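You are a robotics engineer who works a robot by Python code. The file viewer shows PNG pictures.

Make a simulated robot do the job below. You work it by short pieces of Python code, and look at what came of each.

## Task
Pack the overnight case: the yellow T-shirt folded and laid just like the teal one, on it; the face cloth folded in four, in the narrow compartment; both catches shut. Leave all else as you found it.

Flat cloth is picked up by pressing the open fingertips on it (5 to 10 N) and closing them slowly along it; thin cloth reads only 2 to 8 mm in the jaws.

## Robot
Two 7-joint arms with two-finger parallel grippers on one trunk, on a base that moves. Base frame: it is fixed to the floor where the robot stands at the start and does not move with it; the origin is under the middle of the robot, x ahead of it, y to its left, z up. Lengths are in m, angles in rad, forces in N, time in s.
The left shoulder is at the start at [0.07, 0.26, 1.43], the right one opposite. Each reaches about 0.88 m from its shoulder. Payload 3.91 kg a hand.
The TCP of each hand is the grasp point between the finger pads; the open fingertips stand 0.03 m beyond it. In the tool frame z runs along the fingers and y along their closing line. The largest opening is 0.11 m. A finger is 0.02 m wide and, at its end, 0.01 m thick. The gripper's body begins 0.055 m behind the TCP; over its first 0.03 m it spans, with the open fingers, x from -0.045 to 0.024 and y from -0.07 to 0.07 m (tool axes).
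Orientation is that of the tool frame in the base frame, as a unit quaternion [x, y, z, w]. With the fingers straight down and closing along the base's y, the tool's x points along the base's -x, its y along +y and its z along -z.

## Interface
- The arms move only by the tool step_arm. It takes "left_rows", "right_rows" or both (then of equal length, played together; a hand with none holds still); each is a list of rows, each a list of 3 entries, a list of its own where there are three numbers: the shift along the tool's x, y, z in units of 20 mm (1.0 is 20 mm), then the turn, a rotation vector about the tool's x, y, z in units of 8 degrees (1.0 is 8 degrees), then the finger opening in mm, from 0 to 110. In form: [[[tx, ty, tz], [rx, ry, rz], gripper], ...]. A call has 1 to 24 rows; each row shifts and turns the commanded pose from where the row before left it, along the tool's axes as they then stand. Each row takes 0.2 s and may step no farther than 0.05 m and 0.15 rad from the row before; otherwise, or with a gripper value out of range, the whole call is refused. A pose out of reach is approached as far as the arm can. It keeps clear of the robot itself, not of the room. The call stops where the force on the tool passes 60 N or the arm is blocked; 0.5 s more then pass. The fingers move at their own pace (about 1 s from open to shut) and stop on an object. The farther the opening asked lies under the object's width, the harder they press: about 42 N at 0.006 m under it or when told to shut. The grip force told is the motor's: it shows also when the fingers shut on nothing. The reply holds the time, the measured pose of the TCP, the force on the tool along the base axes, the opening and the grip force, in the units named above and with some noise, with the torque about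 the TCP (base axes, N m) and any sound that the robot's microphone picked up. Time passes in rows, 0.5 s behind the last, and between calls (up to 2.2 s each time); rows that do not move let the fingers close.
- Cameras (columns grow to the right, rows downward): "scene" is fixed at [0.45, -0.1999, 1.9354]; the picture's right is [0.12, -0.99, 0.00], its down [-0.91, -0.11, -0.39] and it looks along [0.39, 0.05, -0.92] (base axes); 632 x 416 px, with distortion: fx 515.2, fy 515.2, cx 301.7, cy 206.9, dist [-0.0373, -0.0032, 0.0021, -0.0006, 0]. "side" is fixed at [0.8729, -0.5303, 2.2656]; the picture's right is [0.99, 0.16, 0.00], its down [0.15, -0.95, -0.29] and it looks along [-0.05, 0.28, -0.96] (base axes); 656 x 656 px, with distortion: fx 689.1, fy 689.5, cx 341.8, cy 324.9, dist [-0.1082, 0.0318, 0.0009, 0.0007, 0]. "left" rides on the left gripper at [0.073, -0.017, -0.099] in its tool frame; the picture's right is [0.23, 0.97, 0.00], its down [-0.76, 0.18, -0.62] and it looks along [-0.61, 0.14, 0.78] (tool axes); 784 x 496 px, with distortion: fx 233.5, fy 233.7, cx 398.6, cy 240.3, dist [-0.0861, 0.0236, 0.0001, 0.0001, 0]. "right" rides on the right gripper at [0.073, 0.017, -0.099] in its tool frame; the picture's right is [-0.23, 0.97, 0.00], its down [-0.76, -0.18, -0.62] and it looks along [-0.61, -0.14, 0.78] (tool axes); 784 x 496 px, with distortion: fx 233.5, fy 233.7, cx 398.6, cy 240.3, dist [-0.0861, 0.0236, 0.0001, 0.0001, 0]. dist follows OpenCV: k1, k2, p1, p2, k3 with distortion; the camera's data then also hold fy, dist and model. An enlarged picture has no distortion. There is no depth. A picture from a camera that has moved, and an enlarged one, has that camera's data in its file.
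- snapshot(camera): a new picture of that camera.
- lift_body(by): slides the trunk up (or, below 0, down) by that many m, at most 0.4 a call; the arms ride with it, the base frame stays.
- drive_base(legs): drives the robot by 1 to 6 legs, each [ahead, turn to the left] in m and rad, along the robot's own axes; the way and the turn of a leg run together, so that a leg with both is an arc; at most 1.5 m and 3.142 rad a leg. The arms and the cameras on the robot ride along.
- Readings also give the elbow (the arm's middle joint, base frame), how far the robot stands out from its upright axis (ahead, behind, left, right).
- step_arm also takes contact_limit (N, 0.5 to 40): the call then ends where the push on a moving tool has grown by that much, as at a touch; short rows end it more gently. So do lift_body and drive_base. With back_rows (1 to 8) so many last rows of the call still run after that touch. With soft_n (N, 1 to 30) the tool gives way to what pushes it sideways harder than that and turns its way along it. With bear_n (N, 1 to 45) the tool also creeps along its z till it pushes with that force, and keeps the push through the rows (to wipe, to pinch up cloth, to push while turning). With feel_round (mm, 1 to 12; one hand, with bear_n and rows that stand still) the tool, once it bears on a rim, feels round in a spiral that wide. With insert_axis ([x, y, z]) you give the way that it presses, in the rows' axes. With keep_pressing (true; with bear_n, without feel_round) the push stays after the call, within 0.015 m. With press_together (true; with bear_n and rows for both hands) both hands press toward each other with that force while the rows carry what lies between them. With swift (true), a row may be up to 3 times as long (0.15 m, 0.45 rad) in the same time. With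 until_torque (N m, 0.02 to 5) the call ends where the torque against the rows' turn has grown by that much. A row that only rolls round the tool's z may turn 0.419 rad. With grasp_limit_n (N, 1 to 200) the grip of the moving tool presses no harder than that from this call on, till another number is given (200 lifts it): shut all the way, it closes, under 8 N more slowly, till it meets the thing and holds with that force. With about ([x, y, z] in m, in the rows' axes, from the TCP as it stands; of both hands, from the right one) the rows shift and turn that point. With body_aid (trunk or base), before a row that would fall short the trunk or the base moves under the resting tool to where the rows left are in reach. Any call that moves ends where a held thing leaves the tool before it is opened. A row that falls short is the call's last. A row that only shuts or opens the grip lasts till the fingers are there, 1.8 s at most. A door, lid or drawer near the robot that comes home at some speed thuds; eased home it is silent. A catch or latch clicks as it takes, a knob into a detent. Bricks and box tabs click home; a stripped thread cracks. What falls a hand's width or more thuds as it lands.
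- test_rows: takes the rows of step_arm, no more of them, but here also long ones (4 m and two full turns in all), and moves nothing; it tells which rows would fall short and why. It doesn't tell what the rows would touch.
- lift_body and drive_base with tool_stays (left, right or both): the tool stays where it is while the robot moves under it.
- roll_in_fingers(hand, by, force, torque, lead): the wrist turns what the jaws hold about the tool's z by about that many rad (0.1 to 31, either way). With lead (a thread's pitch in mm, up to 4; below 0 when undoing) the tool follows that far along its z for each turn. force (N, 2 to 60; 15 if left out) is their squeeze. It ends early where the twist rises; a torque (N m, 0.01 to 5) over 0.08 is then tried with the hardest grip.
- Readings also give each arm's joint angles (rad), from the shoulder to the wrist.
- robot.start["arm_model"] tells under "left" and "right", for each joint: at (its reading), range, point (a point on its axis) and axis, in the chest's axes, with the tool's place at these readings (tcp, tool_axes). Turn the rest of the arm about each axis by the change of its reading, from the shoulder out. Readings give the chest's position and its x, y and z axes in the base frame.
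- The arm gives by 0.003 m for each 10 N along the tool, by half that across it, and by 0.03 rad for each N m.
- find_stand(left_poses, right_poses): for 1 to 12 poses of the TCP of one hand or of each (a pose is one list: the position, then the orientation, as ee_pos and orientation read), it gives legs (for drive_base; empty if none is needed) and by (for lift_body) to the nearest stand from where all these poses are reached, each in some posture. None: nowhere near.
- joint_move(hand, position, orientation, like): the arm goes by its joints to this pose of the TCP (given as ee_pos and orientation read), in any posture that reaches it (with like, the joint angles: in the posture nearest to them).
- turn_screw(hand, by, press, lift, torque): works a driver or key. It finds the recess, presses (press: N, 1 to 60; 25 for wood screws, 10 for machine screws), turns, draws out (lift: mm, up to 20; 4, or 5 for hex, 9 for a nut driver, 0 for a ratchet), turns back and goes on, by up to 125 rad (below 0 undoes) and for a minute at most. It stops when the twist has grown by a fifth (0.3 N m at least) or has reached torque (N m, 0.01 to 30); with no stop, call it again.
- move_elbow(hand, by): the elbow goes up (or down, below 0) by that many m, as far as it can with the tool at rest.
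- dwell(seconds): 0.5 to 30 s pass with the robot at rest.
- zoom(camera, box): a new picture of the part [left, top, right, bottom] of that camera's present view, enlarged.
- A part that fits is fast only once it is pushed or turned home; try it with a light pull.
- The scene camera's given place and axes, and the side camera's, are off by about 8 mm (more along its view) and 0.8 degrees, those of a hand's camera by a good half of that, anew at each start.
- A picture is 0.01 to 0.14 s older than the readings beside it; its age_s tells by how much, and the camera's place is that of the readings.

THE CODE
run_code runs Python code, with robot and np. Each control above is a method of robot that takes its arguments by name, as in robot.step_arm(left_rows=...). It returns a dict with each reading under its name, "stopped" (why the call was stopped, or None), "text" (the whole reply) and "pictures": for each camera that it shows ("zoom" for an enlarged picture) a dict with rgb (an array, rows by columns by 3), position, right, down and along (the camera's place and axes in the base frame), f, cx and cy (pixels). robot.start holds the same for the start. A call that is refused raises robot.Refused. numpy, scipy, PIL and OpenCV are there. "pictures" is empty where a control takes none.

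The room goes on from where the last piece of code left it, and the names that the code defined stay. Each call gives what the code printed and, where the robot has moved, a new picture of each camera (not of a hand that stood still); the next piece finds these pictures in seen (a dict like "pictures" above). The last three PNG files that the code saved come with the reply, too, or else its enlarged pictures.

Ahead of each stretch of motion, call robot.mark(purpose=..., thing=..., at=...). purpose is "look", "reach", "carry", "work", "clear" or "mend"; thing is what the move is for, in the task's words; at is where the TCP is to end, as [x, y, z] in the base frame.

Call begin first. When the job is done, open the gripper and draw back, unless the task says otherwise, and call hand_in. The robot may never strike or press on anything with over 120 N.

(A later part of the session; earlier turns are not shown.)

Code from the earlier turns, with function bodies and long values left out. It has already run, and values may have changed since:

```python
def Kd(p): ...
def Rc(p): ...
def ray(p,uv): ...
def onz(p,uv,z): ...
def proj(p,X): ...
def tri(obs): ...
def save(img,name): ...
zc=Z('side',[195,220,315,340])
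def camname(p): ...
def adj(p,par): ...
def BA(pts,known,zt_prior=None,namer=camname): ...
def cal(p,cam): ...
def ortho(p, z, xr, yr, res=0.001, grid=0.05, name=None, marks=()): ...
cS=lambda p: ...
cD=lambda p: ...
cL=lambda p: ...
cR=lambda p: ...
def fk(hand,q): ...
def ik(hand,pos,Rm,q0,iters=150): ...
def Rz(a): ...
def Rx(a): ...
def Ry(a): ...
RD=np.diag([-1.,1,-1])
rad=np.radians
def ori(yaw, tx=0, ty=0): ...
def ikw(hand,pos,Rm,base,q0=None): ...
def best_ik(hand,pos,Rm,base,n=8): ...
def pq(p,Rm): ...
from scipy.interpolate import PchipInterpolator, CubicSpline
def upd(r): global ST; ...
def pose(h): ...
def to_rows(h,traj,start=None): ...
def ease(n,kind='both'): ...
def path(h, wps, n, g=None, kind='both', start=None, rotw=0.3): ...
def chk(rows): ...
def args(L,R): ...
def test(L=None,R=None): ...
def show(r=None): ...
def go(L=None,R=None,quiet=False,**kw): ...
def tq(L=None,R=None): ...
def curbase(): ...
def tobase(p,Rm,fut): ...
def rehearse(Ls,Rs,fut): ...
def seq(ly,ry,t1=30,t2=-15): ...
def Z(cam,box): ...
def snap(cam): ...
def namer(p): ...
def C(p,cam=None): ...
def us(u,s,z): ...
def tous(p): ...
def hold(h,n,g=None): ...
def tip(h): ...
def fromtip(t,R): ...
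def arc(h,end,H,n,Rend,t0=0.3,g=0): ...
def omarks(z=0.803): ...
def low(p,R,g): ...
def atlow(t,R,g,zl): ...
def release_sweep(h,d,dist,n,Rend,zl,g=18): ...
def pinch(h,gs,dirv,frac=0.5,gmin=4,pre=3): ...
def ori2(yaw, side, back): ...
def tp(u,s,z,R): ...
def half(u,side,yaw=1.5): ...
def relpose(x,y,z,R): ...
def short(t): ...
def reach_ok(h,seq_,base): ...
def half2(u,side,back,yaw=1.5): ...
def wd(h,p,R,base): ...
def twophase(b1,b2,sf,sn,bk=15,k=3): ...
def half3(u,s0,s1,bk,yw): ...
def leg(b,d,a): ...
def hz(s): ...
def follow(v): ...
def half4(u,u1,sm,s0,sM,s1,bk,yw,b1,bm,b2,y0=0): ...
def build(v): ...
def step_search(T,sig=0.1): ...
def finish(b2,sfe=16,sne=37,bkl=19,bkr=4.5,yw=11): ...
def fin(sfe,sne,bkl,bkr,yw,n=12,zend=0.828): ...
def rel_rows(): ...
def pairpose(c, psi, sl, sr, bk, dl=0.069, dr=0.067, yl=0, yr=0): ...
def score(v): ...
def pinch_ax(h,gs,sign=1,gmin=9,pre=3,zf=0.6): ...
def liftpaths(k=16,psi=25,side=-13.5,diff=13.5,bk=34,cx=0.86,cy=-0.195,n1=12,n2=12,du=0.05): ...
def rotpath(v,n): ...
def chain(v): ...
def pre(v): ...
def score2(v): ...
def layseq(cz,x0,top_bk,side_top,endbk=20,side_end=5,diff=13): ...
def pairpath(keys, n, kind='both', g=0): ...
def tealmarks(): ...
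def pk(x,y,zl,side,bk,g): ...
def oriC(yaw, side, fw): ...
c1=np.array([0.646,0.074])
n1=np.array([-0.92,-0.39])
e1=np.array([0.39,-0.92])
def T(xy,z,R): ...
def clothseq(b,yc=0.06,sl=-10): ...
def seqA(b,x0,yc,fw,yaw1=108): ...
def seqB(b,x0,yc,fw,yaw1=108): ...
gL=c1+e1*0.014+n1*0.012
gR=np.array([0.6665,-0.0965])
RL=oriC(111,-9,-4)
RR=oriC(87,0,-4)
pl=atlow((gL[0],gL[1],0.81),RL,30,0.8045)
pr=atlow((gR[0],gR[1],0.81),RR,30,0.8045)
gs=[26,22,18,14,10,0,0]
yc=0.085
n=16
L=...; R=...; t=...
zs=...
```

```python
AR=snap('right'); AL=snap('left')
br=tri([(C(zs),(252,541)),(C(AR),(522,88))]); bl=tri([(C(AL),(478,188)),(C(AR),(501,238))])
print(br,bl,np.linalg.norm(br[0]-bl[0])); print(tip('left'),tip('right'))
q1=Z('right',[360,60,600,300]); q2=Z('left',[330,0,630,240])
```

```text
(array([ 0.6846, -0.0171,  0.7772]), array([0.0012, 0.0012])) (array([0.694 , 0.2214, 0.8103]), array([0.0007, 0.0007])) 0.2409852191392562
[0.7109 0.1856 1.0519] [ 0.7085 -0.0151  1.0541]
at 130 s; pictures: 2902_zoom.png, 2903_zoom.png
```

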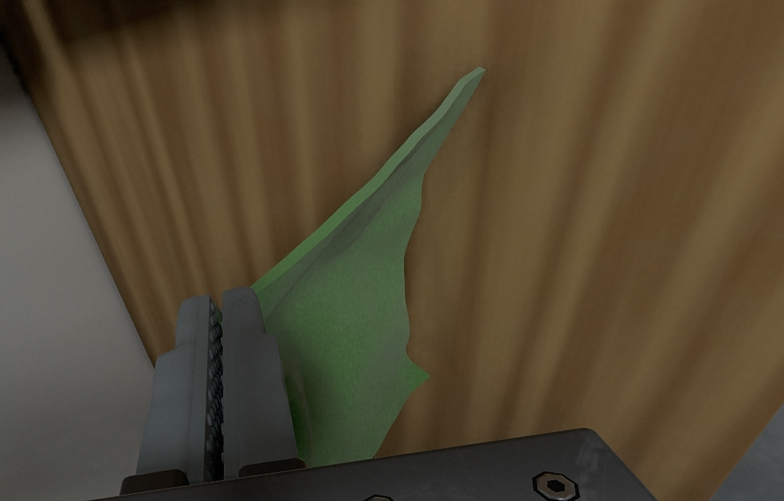

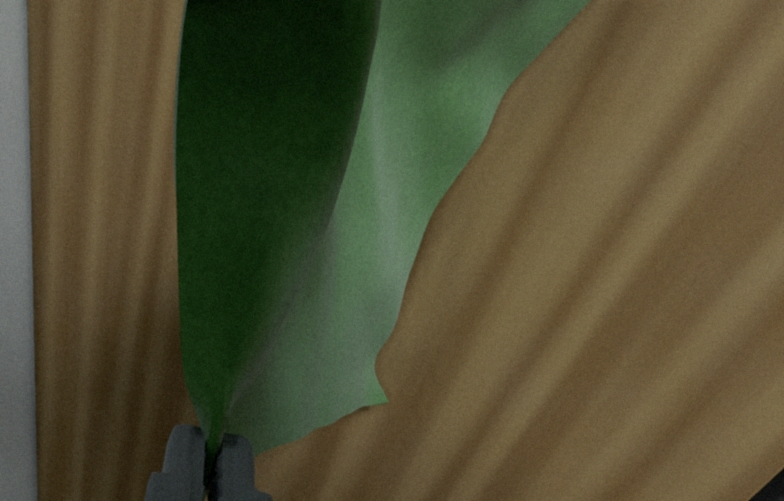

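```python
for z in (0.803,0.81,0.82):
    a=onz(C(q1),(483,69),z); a2=onz(C(zs),(252,541),z); b_=onz(C(q2),(388,402),z); b2_=onz(C(q1),(430,377),z)
    print(z,a,a2,b_,b2_,np.linalg.norm(a-b_))
q3=Z('side',[290,130,370,290])
# rough length of the original far edge from the first pictures
E=[(495,118),(503,165),(513,205),(520,240),(537,290),(548,335),(551,372)]
X=onz(C(zc,'side'),E,0.804); print('left flat part',np.linalg.norm(np.diff(X,axis=0),axis=1).sum(),X[-1])
X=onz(C(zc,'side'),[(525,415),(508,480),(496,530)],0.803); print(X)
```

```text
0.803 [ 0.6743 -0.0218  0.803 ] [ 0.6883 -0.0249  0.803 ] [0.6869 0.2225 0.803 ] [0.6869 0.2304 0.803 ] 0.24456561290795129
0.81 [ 0.6734 -0.0233  0.81  ] [ 0.6892 -0.0273  0.81  ] [0.6863 0.2204 0.81  ] [0.6857 0.2238 0.81  ] 0.2440245625929639
0.82 [ 0.6721 -0.0255  0.82  ] [ 0.6905 -0.0307  0.82  ] [0.6854 0.2174 0.82  ] [0.684  0.2143 0.82  ] 0.24325244147976005
left flat part 0.11678845511820762 [ 0.6888 -0.0329  0.804 ]
[[ 0.6815 -0.0528  0.803 ]
 [ 0.6797 -0.0816  0.803 ]
 [ 0.6788 -0.1035  0.803 ]]
at 131 s; pictures: 2904_zoom.png
```

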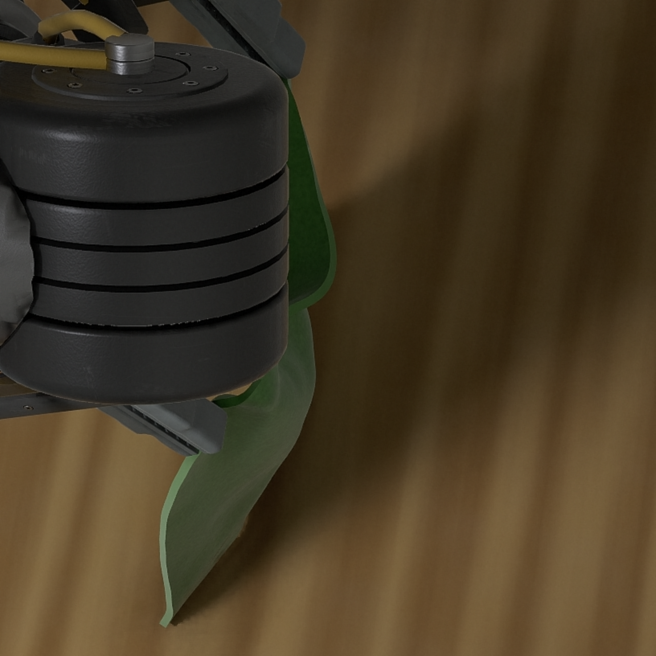

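```python
yc=0.092
def cl(keys,n,kind='both',g=0,first=True):
    K=np.array(keys,float); d=np.r_[0,np.cumsum(np.linalg.norm(np.diff(K[:,:2],axis=0),axis=1))]; d/=d[-1]
    f=PchipInterpolator(d,K); L=[];R=[]
    for t in np.clip(ease(n,kind),0,1):
        x,z,y,hw,fw,sd_=f(t)
        L.append(T((x,y+hw),z,oriC(90,-sd_-1,fw))+(g,)); R.append(T((x,y-hw),z,oriC(90,sd_,fw))+(g,))
    return L,R
L,R=cl([(0.71,1.053,0.085,0.1005,32,3),(0.745,1.03,0.088,0.108,28,3),(0.80,0.97,0.091,0.111,22,2),(0.86,0.905,yc,0.111,16,1),(0.905,0.858,yc,0.111,12,0)],15)
t=tq(L,R); print(t,chk(to_rows('left',L)),chk(to_rows('right',R)))
L2,R2=cl([(0.905,0.858,yc,0.111,12,0),(0.87,0.885,yc,0.111,14,0),(0.81,0.895,yc,0.111,18,0),(0.75,0.865,yc,0.111,26,0),(0.72,0.822,yc,0.111,32,0),(0.68,0.816,yc,0.111,6,0)],9)
print(short(tq(L+L2,R+R2)))
if t.startswith('every'):
    robot.mark(purpose='work',thing='face cloth',at=[float(x) for x in L[-1][0]])
    go(L,R)
    zs=Z('side',[260,120,460,320]); zsc=Z('scene',[80,150,300,330])
    o=ortho(C(zs),0.804,(0.62,0.98),(-0.10,0.28),0.0005,name='o1.png')
    o=ortho(C(zsc),0.804,(0.62,0.98),(-0.10,0.28),0.0005,name='o2.png')
```

```text
every row is in reach (np.float64(0.023), np.float64(0.028)) (np.float64(0.023), np.float64(0.028))
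OK
t 135.4 stopped None base [0.3068, 0.1195, -0.112] chest z 1.4293
  left [0.8989, 0.2032, 0.8865] z [ 0.21 -0.02 -0.98] y [-0.98  0.   -0.21] F [-0.4, -0.3, 0.2] w 0.0038 gf 32.5 elb [0.567, 0.3, 1.093] q [0.387, -0.113, -0.262, 1.203, 0.361, -1.391, 1.595]
  right [0.8995, -0.0191, 0.8871] z [ 0.22 -0.   -0.98] y [-0.98 -0.   -0.22] F [-0.7, 0.1, -0.6] w 0.0024 gf 42.2 elb [0.699, -0.142, 1.287] q [1.229, -0.052, -2.168, 0.836, -0.785, -0.075, 0.915]
  > left joints allow a turn about the tool's z of: [6.283, -0.524]
  > right joints allow a turn about the tool's z of: [4.538, -4.189]
at 135 s; pictures: scene, right, left, side, o1.png, o2.png
```

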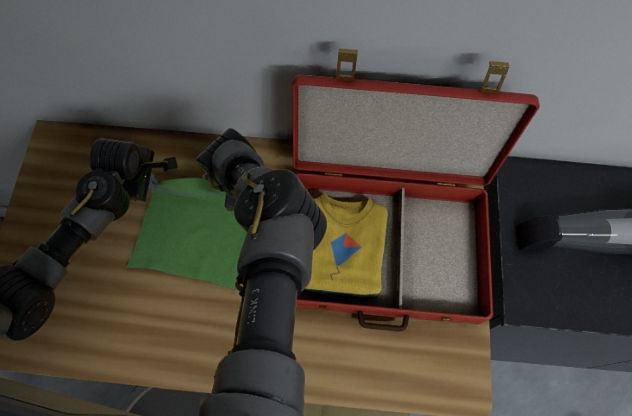

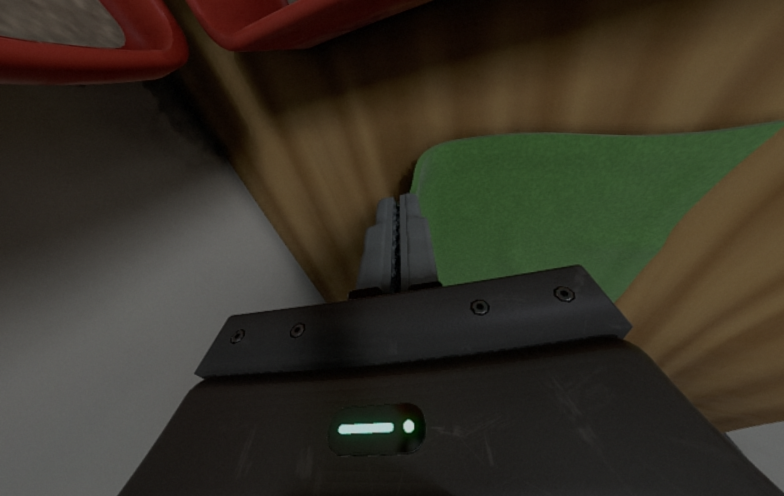

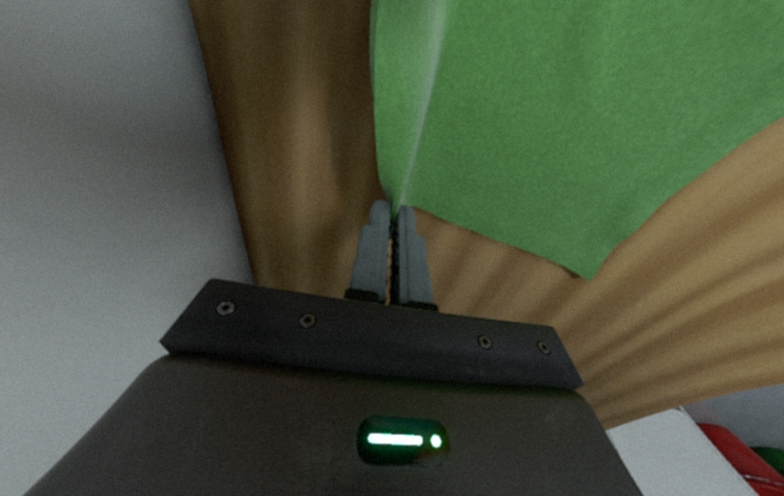

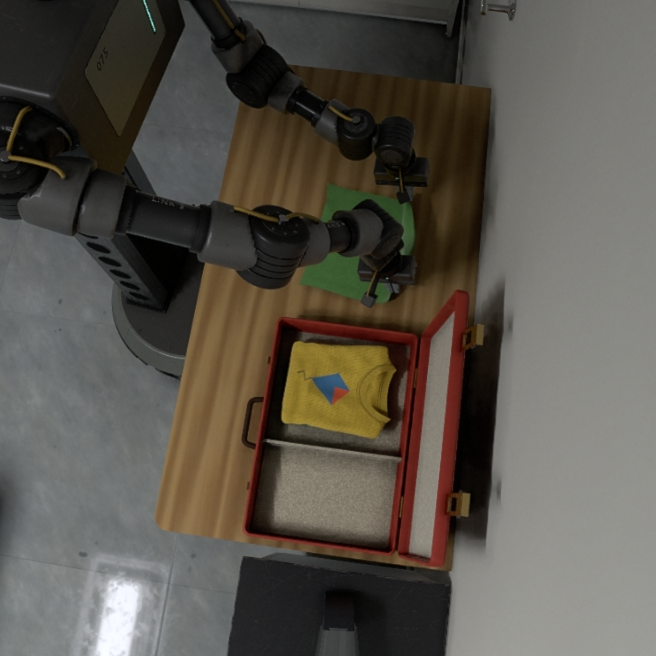

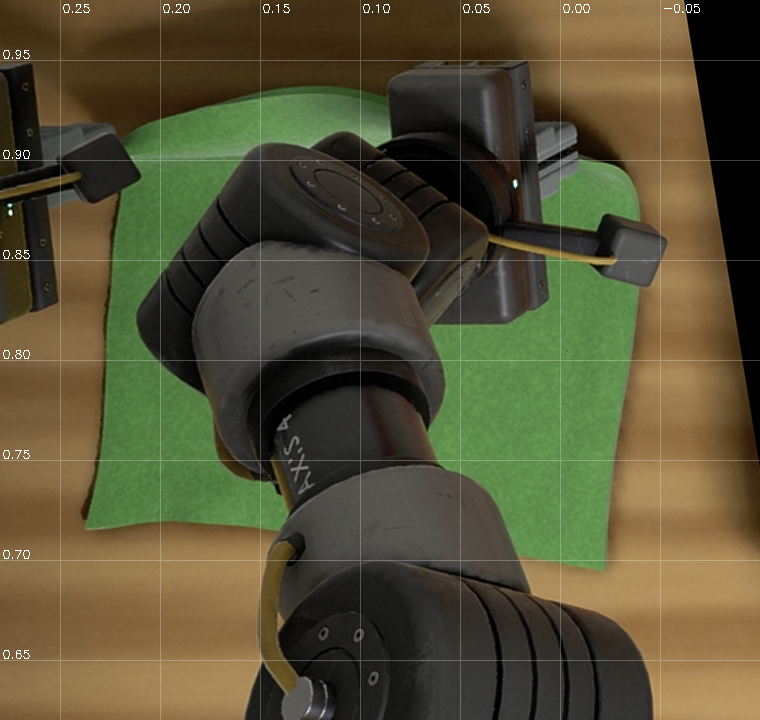

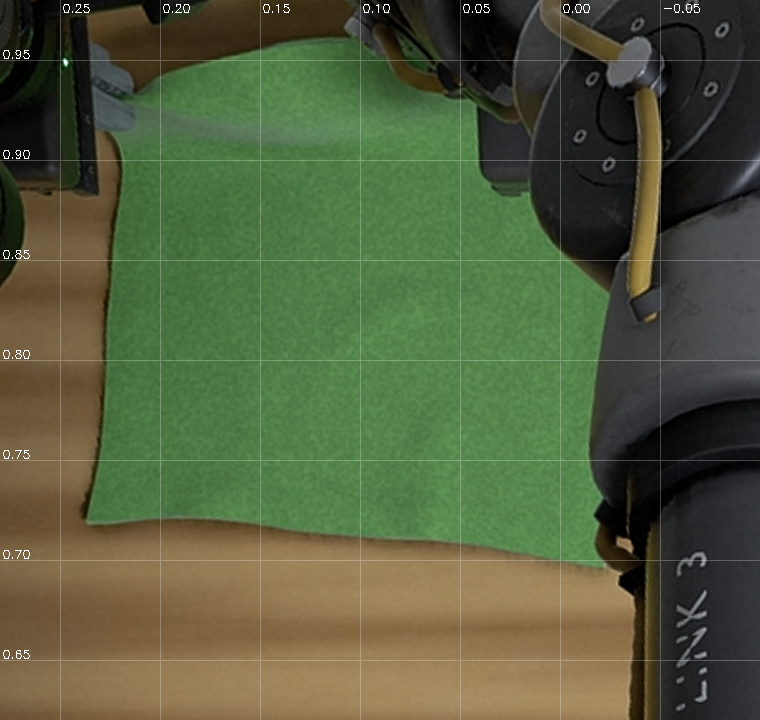

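```python
NR=np.array([0.696,-0.023]); ta=rad(-4.6); av=np.array([np.cos(ta),np.sin(ta)]); bv=np.array([-np.sin(ta),np.cos(ta)])
def ab(a,b): return NR+a*av+b*bv
def toab(p): d=np.array(p)[:2]-NR; return np.array([d@av,d@bv])
print(toab(tip('left')),toab(tip('right')))
YC=85.4; n=14
L=path('left',[T(ab(0.175,0.244),0.882,oriC(88,-1,13)),T(ab(0.13,0.245),0.893,oriC(87,-1,17)),T(ab(0.07,0.246),0.868,oriC(YC,-1,25)),T(ab(0.03,0.246),0.823,oriC(YC,-1,33))],n,g=0)
R=path('right',[T(ab(0.185,0.018),0.888,oriC(88,0,13)),T(ab(0.13,0.016),0.902,oriC(87,0,17)),T(ab(0.063,0.015),0.873,oriC(YC,0,25)),T(ab(0.017,0.015),0.823,oriC(YC,0,33))],n,g=0)
t=tq(L,R); print(t,chk(to_rows('left',L)),chk(to_rows('right',R)))
if t.startswith('every'):
    robot.mark(purpose='work',thing='face cloth',at=[float(x) for x in L[-1][0]])
    go(L,R)
    zs=Z('side',[260,120,460,320]); zsc=Z('scene',[80,150,300,330])
    o=ortho(C(zs),0.806,(0.62,0.92),(-0.10,0.28),0.0005,name='o1.png',marks=[ab(0,0),ab(0,0.26)])
    o=ortho(C(zsc),0.806,(0.62,0.92),(-0.10,0.28),0.0005,name='o2.png',marks=[ab(0,0),ab(0,0.26)])
```

```text
[0.1904 0.2416] [0.209  0.0207]
every row is in reach (np.float64(0.02), np.float64(0.039)) (np.float64(0.023), np.float64(0.04))
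t 138.7 stopped None base [0.3068, 0.1195, -0.112] chest z 1.43
  left [0.7287, 0.2208, 0.8488] z [ 0.54 -0.06 -0.84] y [-0.84  0.07 -0.54] F [-0.3, -0.7, 0.0] w 0.0038 gf 32.6 elb [0.392, 0.416, 1.053] q [-0.11, 0.171, -0.696, 1.709, 0.592, -0.986, 1.742]
  right [0.6972, -0.008, 0.8499] z [ 0.54 -0.04 -0.84] y [-0.84  0.07 -0.54] F [-1.5, -0.3, -1.6] w 0.0024 gf 42.4 elb [0.661, -0.196, 1.222] q [1.042, 0.098, -2.271, 1.634, -0.721, -1.134, 1.386]
  > left joints allow a turn about the tool's z of: [6.283, -1.047]
  > right joints allow a turn about the tool's z of: [4.712, -4.712]
at 139 s; pictures: scene, right, left, side, o1.png, o2.png
```

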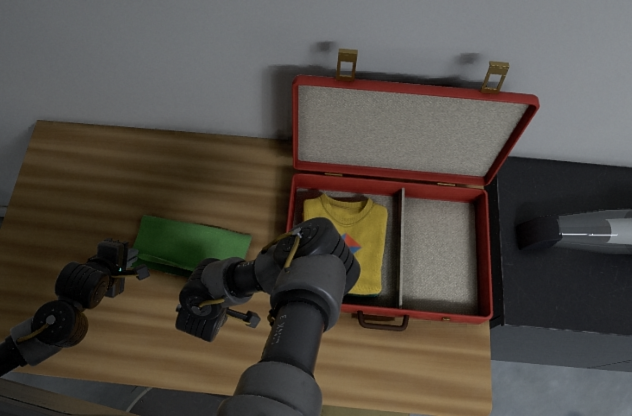

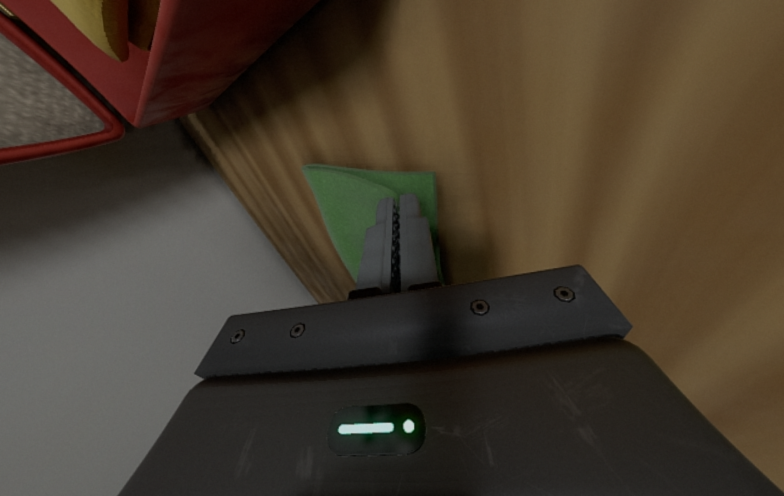

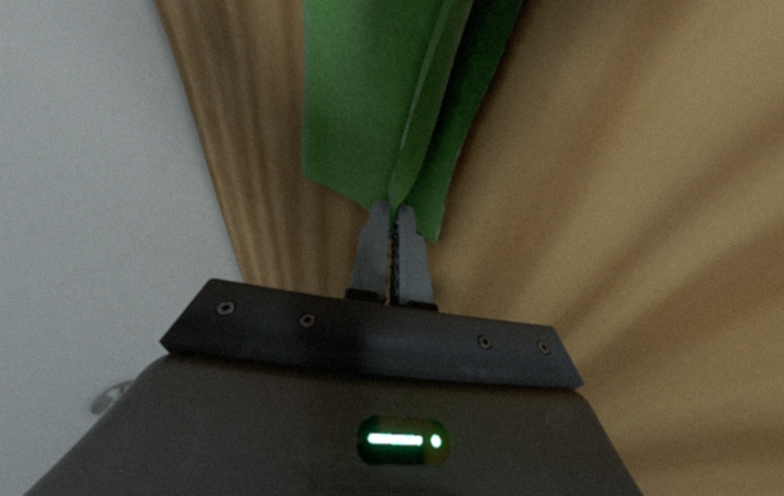

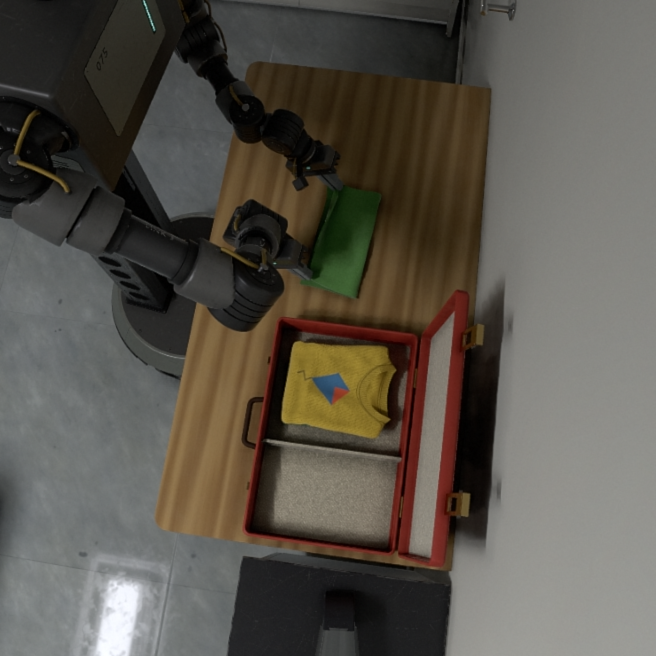

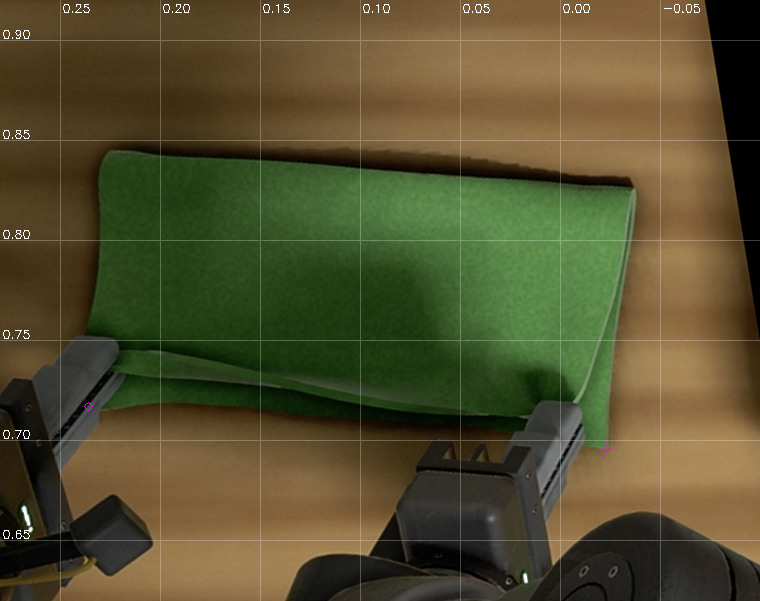

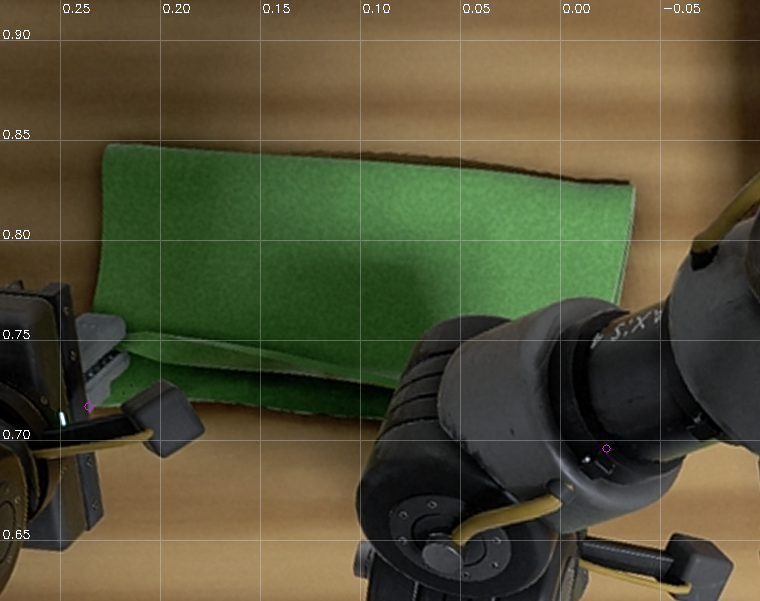

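```python
cb=curbase()
def relsweep(h,a0,b0,dist,n=5):
    out=[atlow(np.r_[ab(a0,b0),0.82],oriC(YC,0,32),0,0.812),atlow(np.r_[ab(a0-0.001,b0),0.82],oriC(YC,0,30),10,0.811),atlow(np.r_[ab(a0-0.003,b0),0.82],oriC(YC,0,26),18,0.811)]
    for f in np.arange(1,n+1)/n: out.append(atlow(np.r_[ab(a0-0.003-dist*f,b0),0.82],oriC(YC,0,26-22*f),18,0.810))
    return out
L=relsweep('left',0.029,0.246,0.045); R=relsweep('right',0.016,0.011,0.036)
def oriB(yaw,side,back): # closing along the cloth's b; yaw 175.4 puts the camera on the far side
    return Rz(ta)@Rx(rad(back))@Ry(-rad(side))@Rz(rad(yaw))@RD
n=15
L+=path('left',[T(ab(-0.035,0.27),0.86,oriC(YC,0,10)),T((0.67,0.40),0.93,oriC(75,0,25))],n,g=40,start=L[-1][:2])
R+=path('right',[T(ab(-0.02,0.008),0.855,oriB(105,3,0)),T(ab(0.055,0.008),0.875,oriB(180,0,5))],n,g=36,start=R[-1][:2])
t=tq(L,R); print(t,chk(to_rows('left',L)),chk(to_rows('right',R)))
pre_=[l[:2] for l in R[7::3]]+[R[-1][:2]]; preL=[l[:2] for l in L[7::3]]+[L[-1][:2]]
for bk in (25,15):
    B=[T(ab(0.055,0.012),0.806,oriB(180,0,8)),T(ab(0.055,0.07),0.875,oriB(180,0,0)),T(ab(0.055,0.135),0.895,oriB(180,0,-8)),T(ab(0.055,0.23),0.83,oriB(180,0,-bk)),T(ab(0.055,0.28),0.82,oriB(180,0,-3)),T(ab(0.06,0.2),0.88,oriB(180,0,5)),T(ab(0.065,0.14),0.81,oriB(180,0,10))]
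    print(bk,short(rehearse(preL+[preL[-1]]*len(B),pre_+B,cb)))
```

```text
every row is in reach (np.float64(0.019), np.float64(0.077)) (np.float64(0.017), np.float64(0.131))
25 r:11, 12, 13 meet the robot's body
15 r:11, 12, 13 meet the robot's body
at 139 s; pictures: scene, side
```

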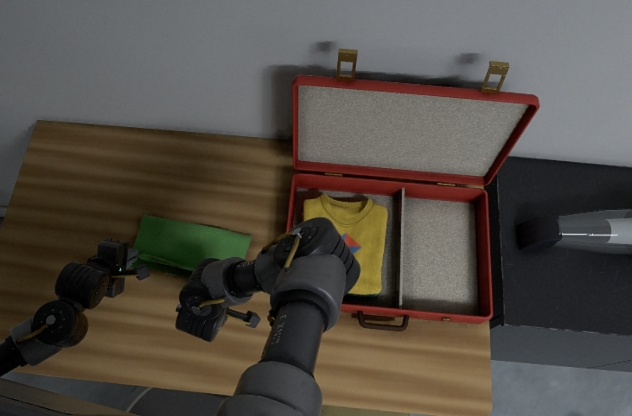

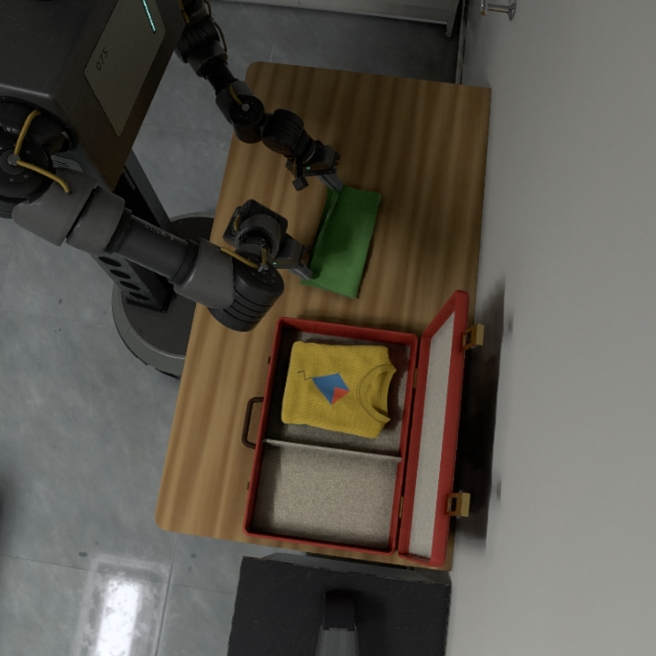

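```python
Lrel=relsweep('left',0.029,0.246,0.045); Rrel=relsweep('right',0.016,0.011,0.036)
for a in (8,15):
  for bk,sd_ in ((25,0),(15,0),(20,10)):
    b=leg(cb,0,rad(a))
    B=[T(ab(0.055,0.012),0.806,oriB(180,0,8)),T(ab(0.055,0.07),0.875,oriB(180,sd_/2,0)),T(ab(0.055,0.135),0.895,oriB(180,sd_,-8)),T(ab(0.055,0.23),0.83,oriB(180,sd_,-bk)),T(ab(0.055,0.28),0.82,oriB(180,sd_,-3)),T(ab(0.06,0.2),0.88,oriB(180,0,5)),T(ab(0.065,0.14),0.81,oriB(180,0,10))]
    print('right',a,bk,sd_,short(rehearse(preL+[preL[-1]]*len(B),pre_+[x+(b,) for x in B],cb)))
Rpark=[Rrel[-1][:2],T(ab(-0.03,-0.02),0.86,oriB(100,3,0)),T((0.66,-0.2),0.95,oriB(130,10,0))]
for sd_ in (0,10,18):
  for bk in (25,15):
    A=[Lrel[-1][:2],T(ab(-0.02,0.255),0.855,oriB(75,8,0)),T(ab(0.055,0.255),0.875,oriB(0,sd_+10,-5)),T(ab(0.055,0.252),0.806,oriB(0,sd_,-8)),T(ab(0.055,0.195),0.875,oriB(0,sd_+8,0)),T(ab(0.055,0.13),0.895,oriB(0,sd_+10,8)),T(ab(0.055,0.035),0.83,oriB(0,sd_+3,bk)),T(ab(0.055,-0.015),0.82,oriB(0,sd_,3))]
    print('left',sd_,bk,short(rehearse(A,Rpark+[Rpark[-1]]*5,cb)))
```

```text
right 8 25 0 r:11, 12, 13 meet the robot's body
right 8 15 0 r:11, 12, 13 meet the robot's body
right 8 20 10 r:11, 12, 13 meet the robot's body
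right 15 25 0 r:11, 12 joint 2 at its end 
right 15 15 0 r:11, 12 meet the robot's body
right 15 20 10 r:11, 12 meet the robot's body
left 0 25 l:7, 8 meet the robot's body
left 0 15 l:7, 8 meet the robot's body
left 10 25 l:7, 8 meet the robot's body
left 10 15 l:7, 8 meet the robot's body
left 18 25 l:7, 8 meet the robot's body
left 18 15 l:7, 8 meet the robot's body
at 139 s; pictures: scene, side
```

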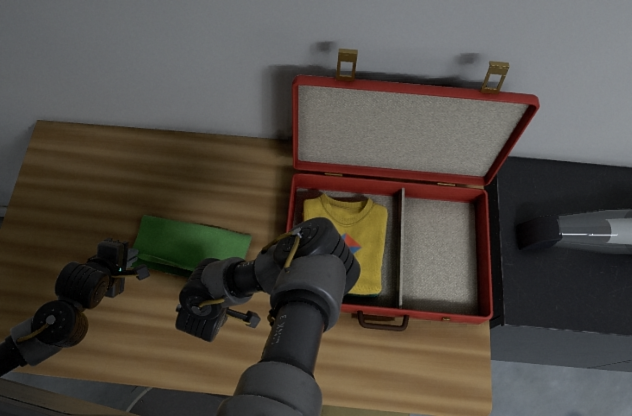

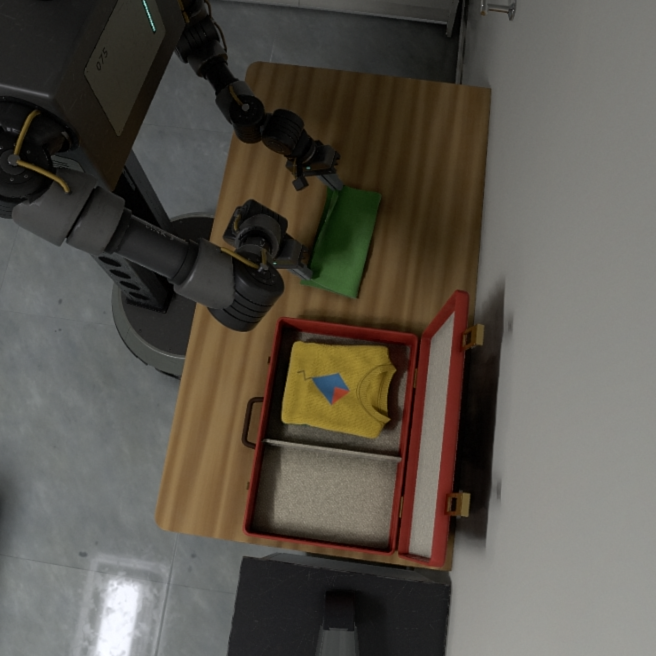

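```python
def second_left(b,sd_,bk):
    A=[Lrel[-1][:2],T(ab(-0.02,0.255),0.855,oriB(75,8,0))]+[x+(b,) for x in [T(ab(0.055,0.255),0.875,oriB(0,sd_+12,-5)),T(ab(0.055,0.252),0.806,oriB(0,sd_,-8)),T(ab(0.055,0.195),0.875,oriB(0,sd_+12,0)),T(ab(0.055,0.13),0.895,oriB(0,sd_+14,8)),T(ab(0.055,0.035),0.83,oriB(0,sd_+5,bk)),T(ab(0.055,-0.015),0.82,oriB(0,sd_,3))]]
    return short(rehearse(A,Rpark+[Rpark[-1]]*5,cb))
def second_right(b,bk):
    B=[T(ab(0.055,0.012),0.806,oriB(180,0,8)),T(ab(0.055,0.07),0.875,oriB(180,0,0)),T(ab(0.055,0.135),0.895,oriB(180,0,-8)),T(ab(0.055,0.23),0.83,oriB(180,0,-bk)),T(ab(0.055,0.28),0.82,oriB(180,0,-3)),T(ab(0.06,0.2),0.88,oriB(180,0,5)),T(ab(0.065,0.14),0.81,oriB(180,0,10)),
       T(ab(0.065,0.12),0.97,oriB(160,15,0)),T((0.78,-0.2),1.02,oriC(100,0,30)),T((0.87,-0.465),1.0,oriC(92,0,30)),T((0.87,-0.465),0.92,oriC(92,0,30)),T((0.77,-0.468),0.83,oriC(92,0,22))]
    return short(rehearse(preL+[preL[-1]]*len(B),pre_+[x+(b,) for x in B],cb))
for a,cz in ((0,1.36),(0,1.32),(-10,1.43),(-10,1.38)):
    b=leg(cb,0,rad(a))[:3]+(cz,)
    print('left',a,cz,[second_left(b,sd_,20) for sd_ in (0,12,20)])
for a,cz in ((0,1.32),(0,1.27),(10,1.35),(10,1.30),(16,1.35)):
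    b=leg(cb,0,rad(a))[:3]+(cz,)
    print('right',a,cz,[second_right(b,bk) for bk in (20,10)])
```

```text
left 0 1.36 ["l:7, 8 meet the robot's body", "l:7, 8 meet the robot's body", "l:8 meet the robot's body"]
left 0 1.32 ["l:3, 4, 6, 7, 8 meet the robot's body", "l:7, 8 meet the robot's body", "l:8 meet the robot's body"]
left -10 1.43 ["l:7 meet the robot's body", 'OK', 'OK']
left -10 1.38 ["l:8 meet the robot's body", 'OK', 'OK']
right 0 1.32 ['r:11, 12, 13 joint 2, 5 at its end ', 'r:11, 12, 13 joint 2, 5 at its end ']
right 0 1.27 ['r:11, 12, 13 joint 2, 5 at its end ', 'r:11, 12, 13 joint 2, 5 at its end ']
right 10 1.35 ['r:11, 12 joint 2, 5 at its end ', "r:12 meet the robot's body"]
right 10 1.3 ['r:11, 12 joint 2, 5 at its end ', 'OK']
right 16 1.35 ['r:11 joint 2 at its end ', 'OK']
at 139 s; pictures: scene, side
```

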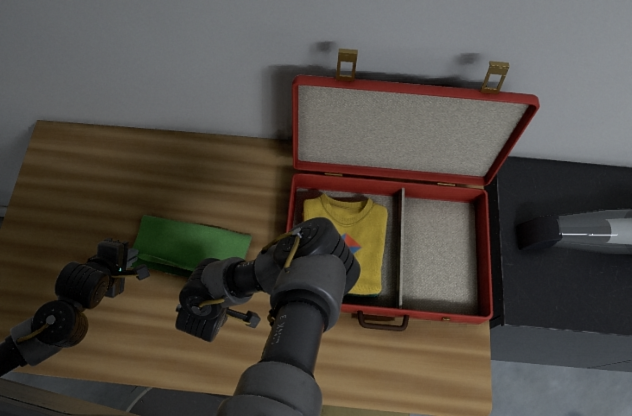

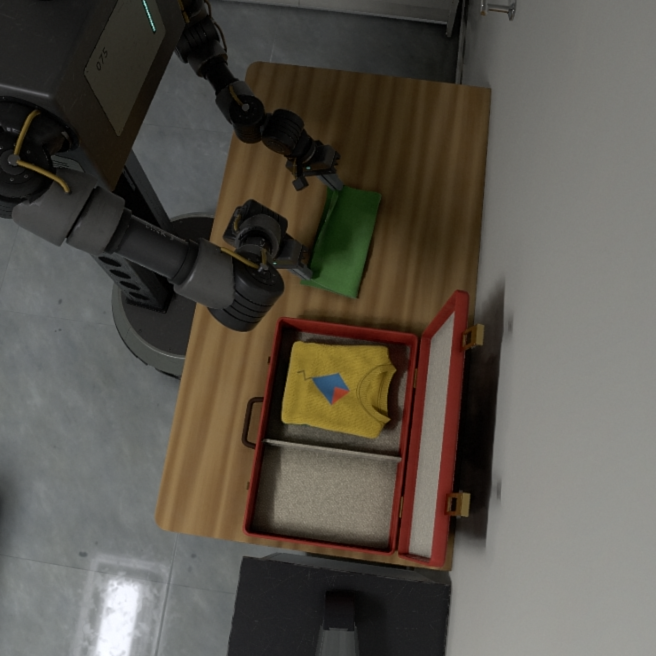

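```python
b=leg(cb,0,rad(16))[:3]+(cb[3]-0.08,)
hr=tobase(*T(ab(0.055,0.008),0.865,oriB(180,0,5)),b); print(hr[0])
n=16
L=Lrel+path('left',[T(ab(-0.035,0.262),0.86,oriC(YC,0,10)),T((0.66,0.33),0.99,oriC(75,0,35))],n,g=40,start=Lrel[-1][:2])
R=Rrel+path('right',[T(ab(-0.02,0.006),0.875,oriB(110,3,0)),hr],n,g=36,start=Rrel[-1][:2])
t=tq(L,R); print(t,chk(to_rows('left',L)),chk(to_rows('right',R)))
pre_=[l[:2] for l in R[7::3]]+[R[-1][:2]]; preL=[l[:2] for l in L[7::3]]+[L[-1][:2]]
print([second_right(b,bk) for bk in (16,10)])
if t.startswith('every'):
    robot.mark(purpose='clear',thing='face cloth',at=[float(x) for x in hr[0]])
    go(L,R)
    zs=Z('side',[260,120,460,320]); zsc=Z('scene',[80,150,300,330])
    o=ortho(C(zs),0.806,(0.62,0.92),(-0.10,0.28),0.0005,name='o1.png',marks=[ab(0,0),ab(0,0.26)])
    o=ortho(C(zsc),0.806,(0.62,0.92),(-0.10,0.28),0.0005,name='o2.png',marks=[ab(0,0),ab(0,0.26)])
```

```text
[ 0.695  -0.1391  0.9749]
every row is in reach (np.float64(0.017), np.float64(0.077)) (np.float64(0.016), np.float64(0.101))
['OK', 'OK']
t 144.0 stopped None base [0.3068, 0.1195, -0.112] chest z 1.4292
  left [0.6433, 0.3346, 1.0144] z [ 0.55 -0.15 -0.82] y [-0.79  0.21 -0.57] F [-0.3, -0.3, -0.1] w 0.0398 gf 0.0 elb [0.341, 0.595, 1.131] q [-0.379, 0.639, -0.333, 2.475, -0.386, -1.288, 2.529]
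  right [0.6949, -0.1391, 0.9749] z [ 0.03  0.08 -1.  ] y [-0.35 -0.93 -0.09] F [-0.2, 0.4, -0.1] w 0.0364 gf 0.1 elb [0.66, -0.356, 1.37] q [1.447, 0.538, -2.171, 1.953, -0.885, -0.333, -0.009]
  > left joints allow a turn about the tool's z of: [6.283, -2.618]
  > right joints allow a turn about the tool's z of: [3.142, -2.967]
at 144 s; pictures: scene, right, left, side, o1.png, o2.png
```

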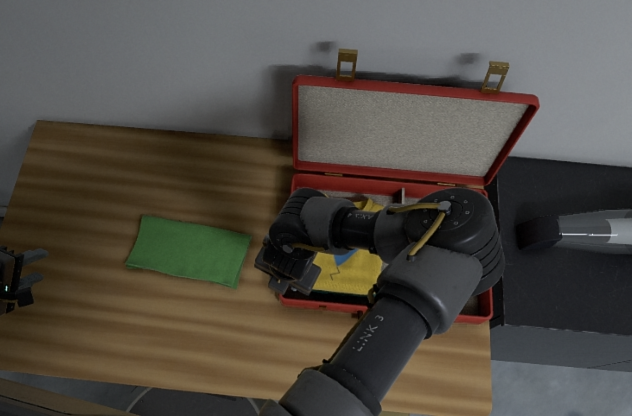

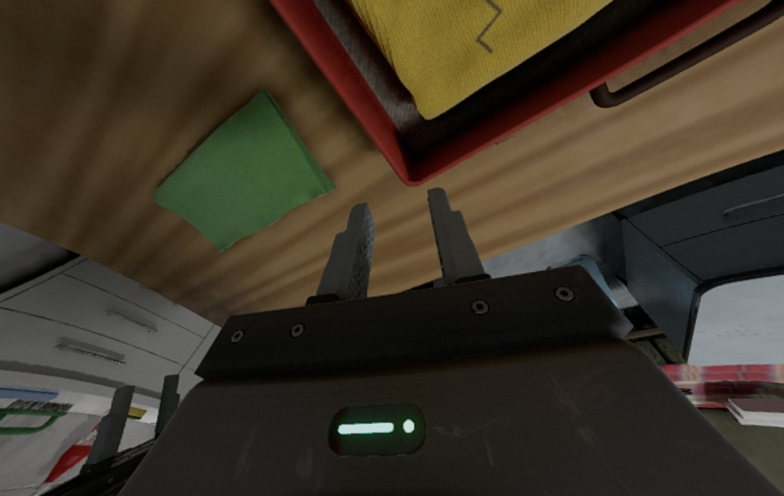

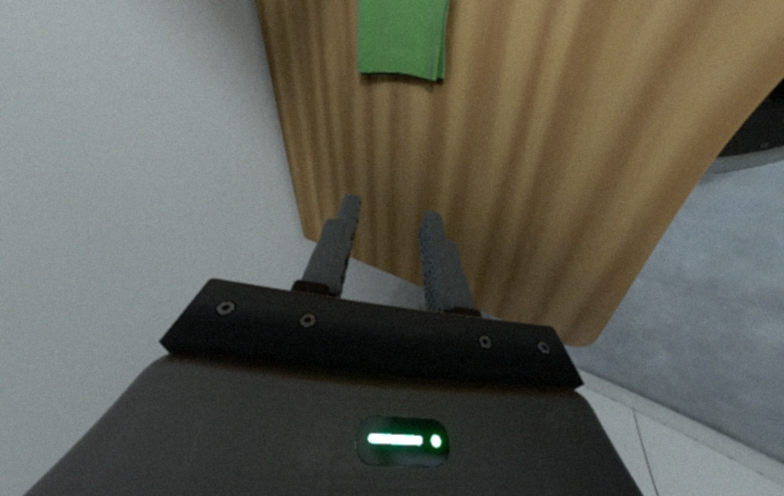

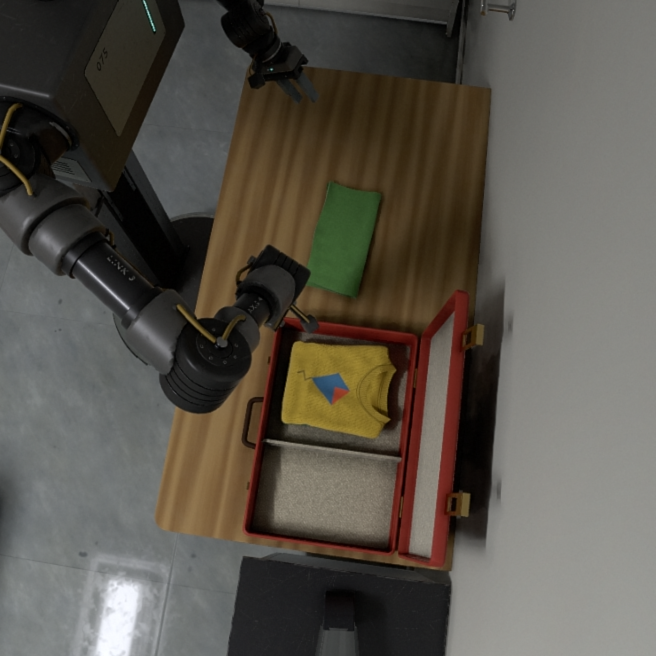

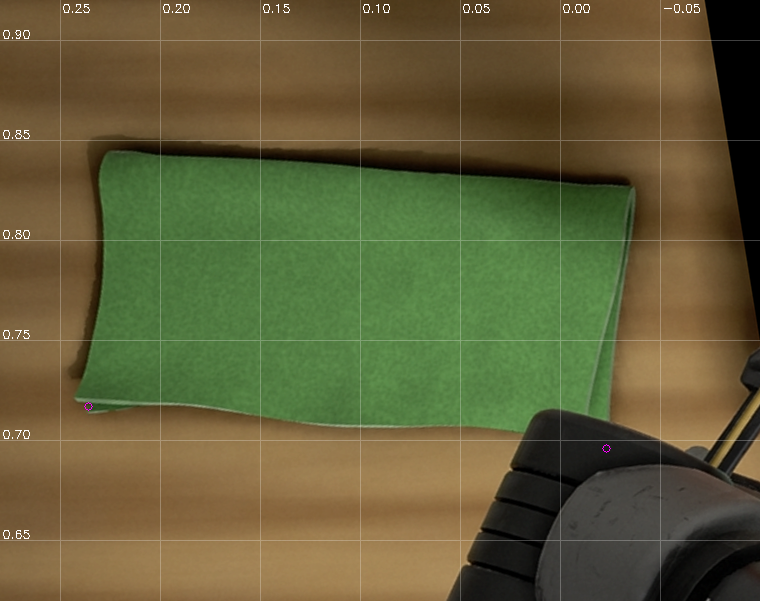

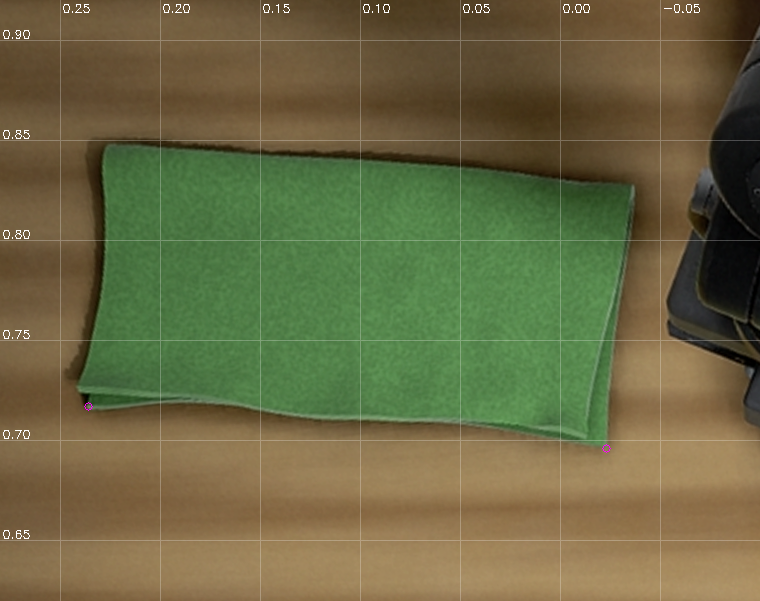

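```python
robot.mark(purpose='reach',thing='face cloth',at=[0.755,-0.015,0.836])
r=upd(robot.drive_base(legs=[[0,rad(16)]]))
r=upd(robot.lift_body(by=-0.08)); show(r); cb=curbase()
RR=oriB(180,0,8)
pr=atlow(np.r_[ab(0.058,0.0155),0.81],RR,42,0.804)
R=path('right',[(pr[0]+[0,0,0.025],RR),pr[:2]],6,g=42)
t=tq(None,R); print(t)
if t.startswith('every'):
    go(None,R)
    b2z=Z('right',[260,80,540,290])
```

```text
t 147.2 stopped None base [0.3054, 0.1181, 0.166] chest z 1.3487
  left [0.5708, 0.4193, 0.9347] z [ 0.57  0.01 -0.82] y [-0.82 -0.02 -0.57] F [-0.3, -0.5, 0.2] w 0.0398 gf 0.1 elb [0.209, 0.585, 1.05] q [-0.377, 0.637, -0.333, 2.478, -0.387, -1.293, 2.531]
  right [0.7504, -0.0215, 0.8956] z [ 0.01  0.09 -1.  ] y [-0.08 -0.99 -0.09] F [-0.2, 0.5, 0.0] w 0.0364 gf 0.1 elb [0.777, -0.239, 1.29] q [1.449, 0.538, -2.169, 1.957, -0.888, -0.335, -0.002]
every row is in reach
t 148.9 stopped None base [0.3054, 0.1181, 0.166] chest z 1.3487
  left [0.5711, 0.4196, 0.9341] z [ 0.57  0.01 -0.82] y [-0.82 -0.01 -0.57] F [-0.2, -0.2, 0.0] w 0.0398 gf 0.0 elb [0.209, 0.586, 1.05] q [-0.377, 0.641, -0.335, 2.475, -0.386, -1.292, 2.532]
  right [0.755, -0.0162, 0.8372] z [ 0.01  0.14 -0.99] y [-0.08 -0.99 -0.14] F [-0.3, 0.3, 0.0] w 0.0424 gf 0.0 elb [0.766, -0.24, 1.244] q [1.309, 0.534, -2.168, 1.796, -0.747, -0.347, -0.173]
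  > right joints allow a turn about the tool's z of: [3.316, -2.967]
at 149 s; pictures: scene, right, left, side, 2967_zoom.png
```

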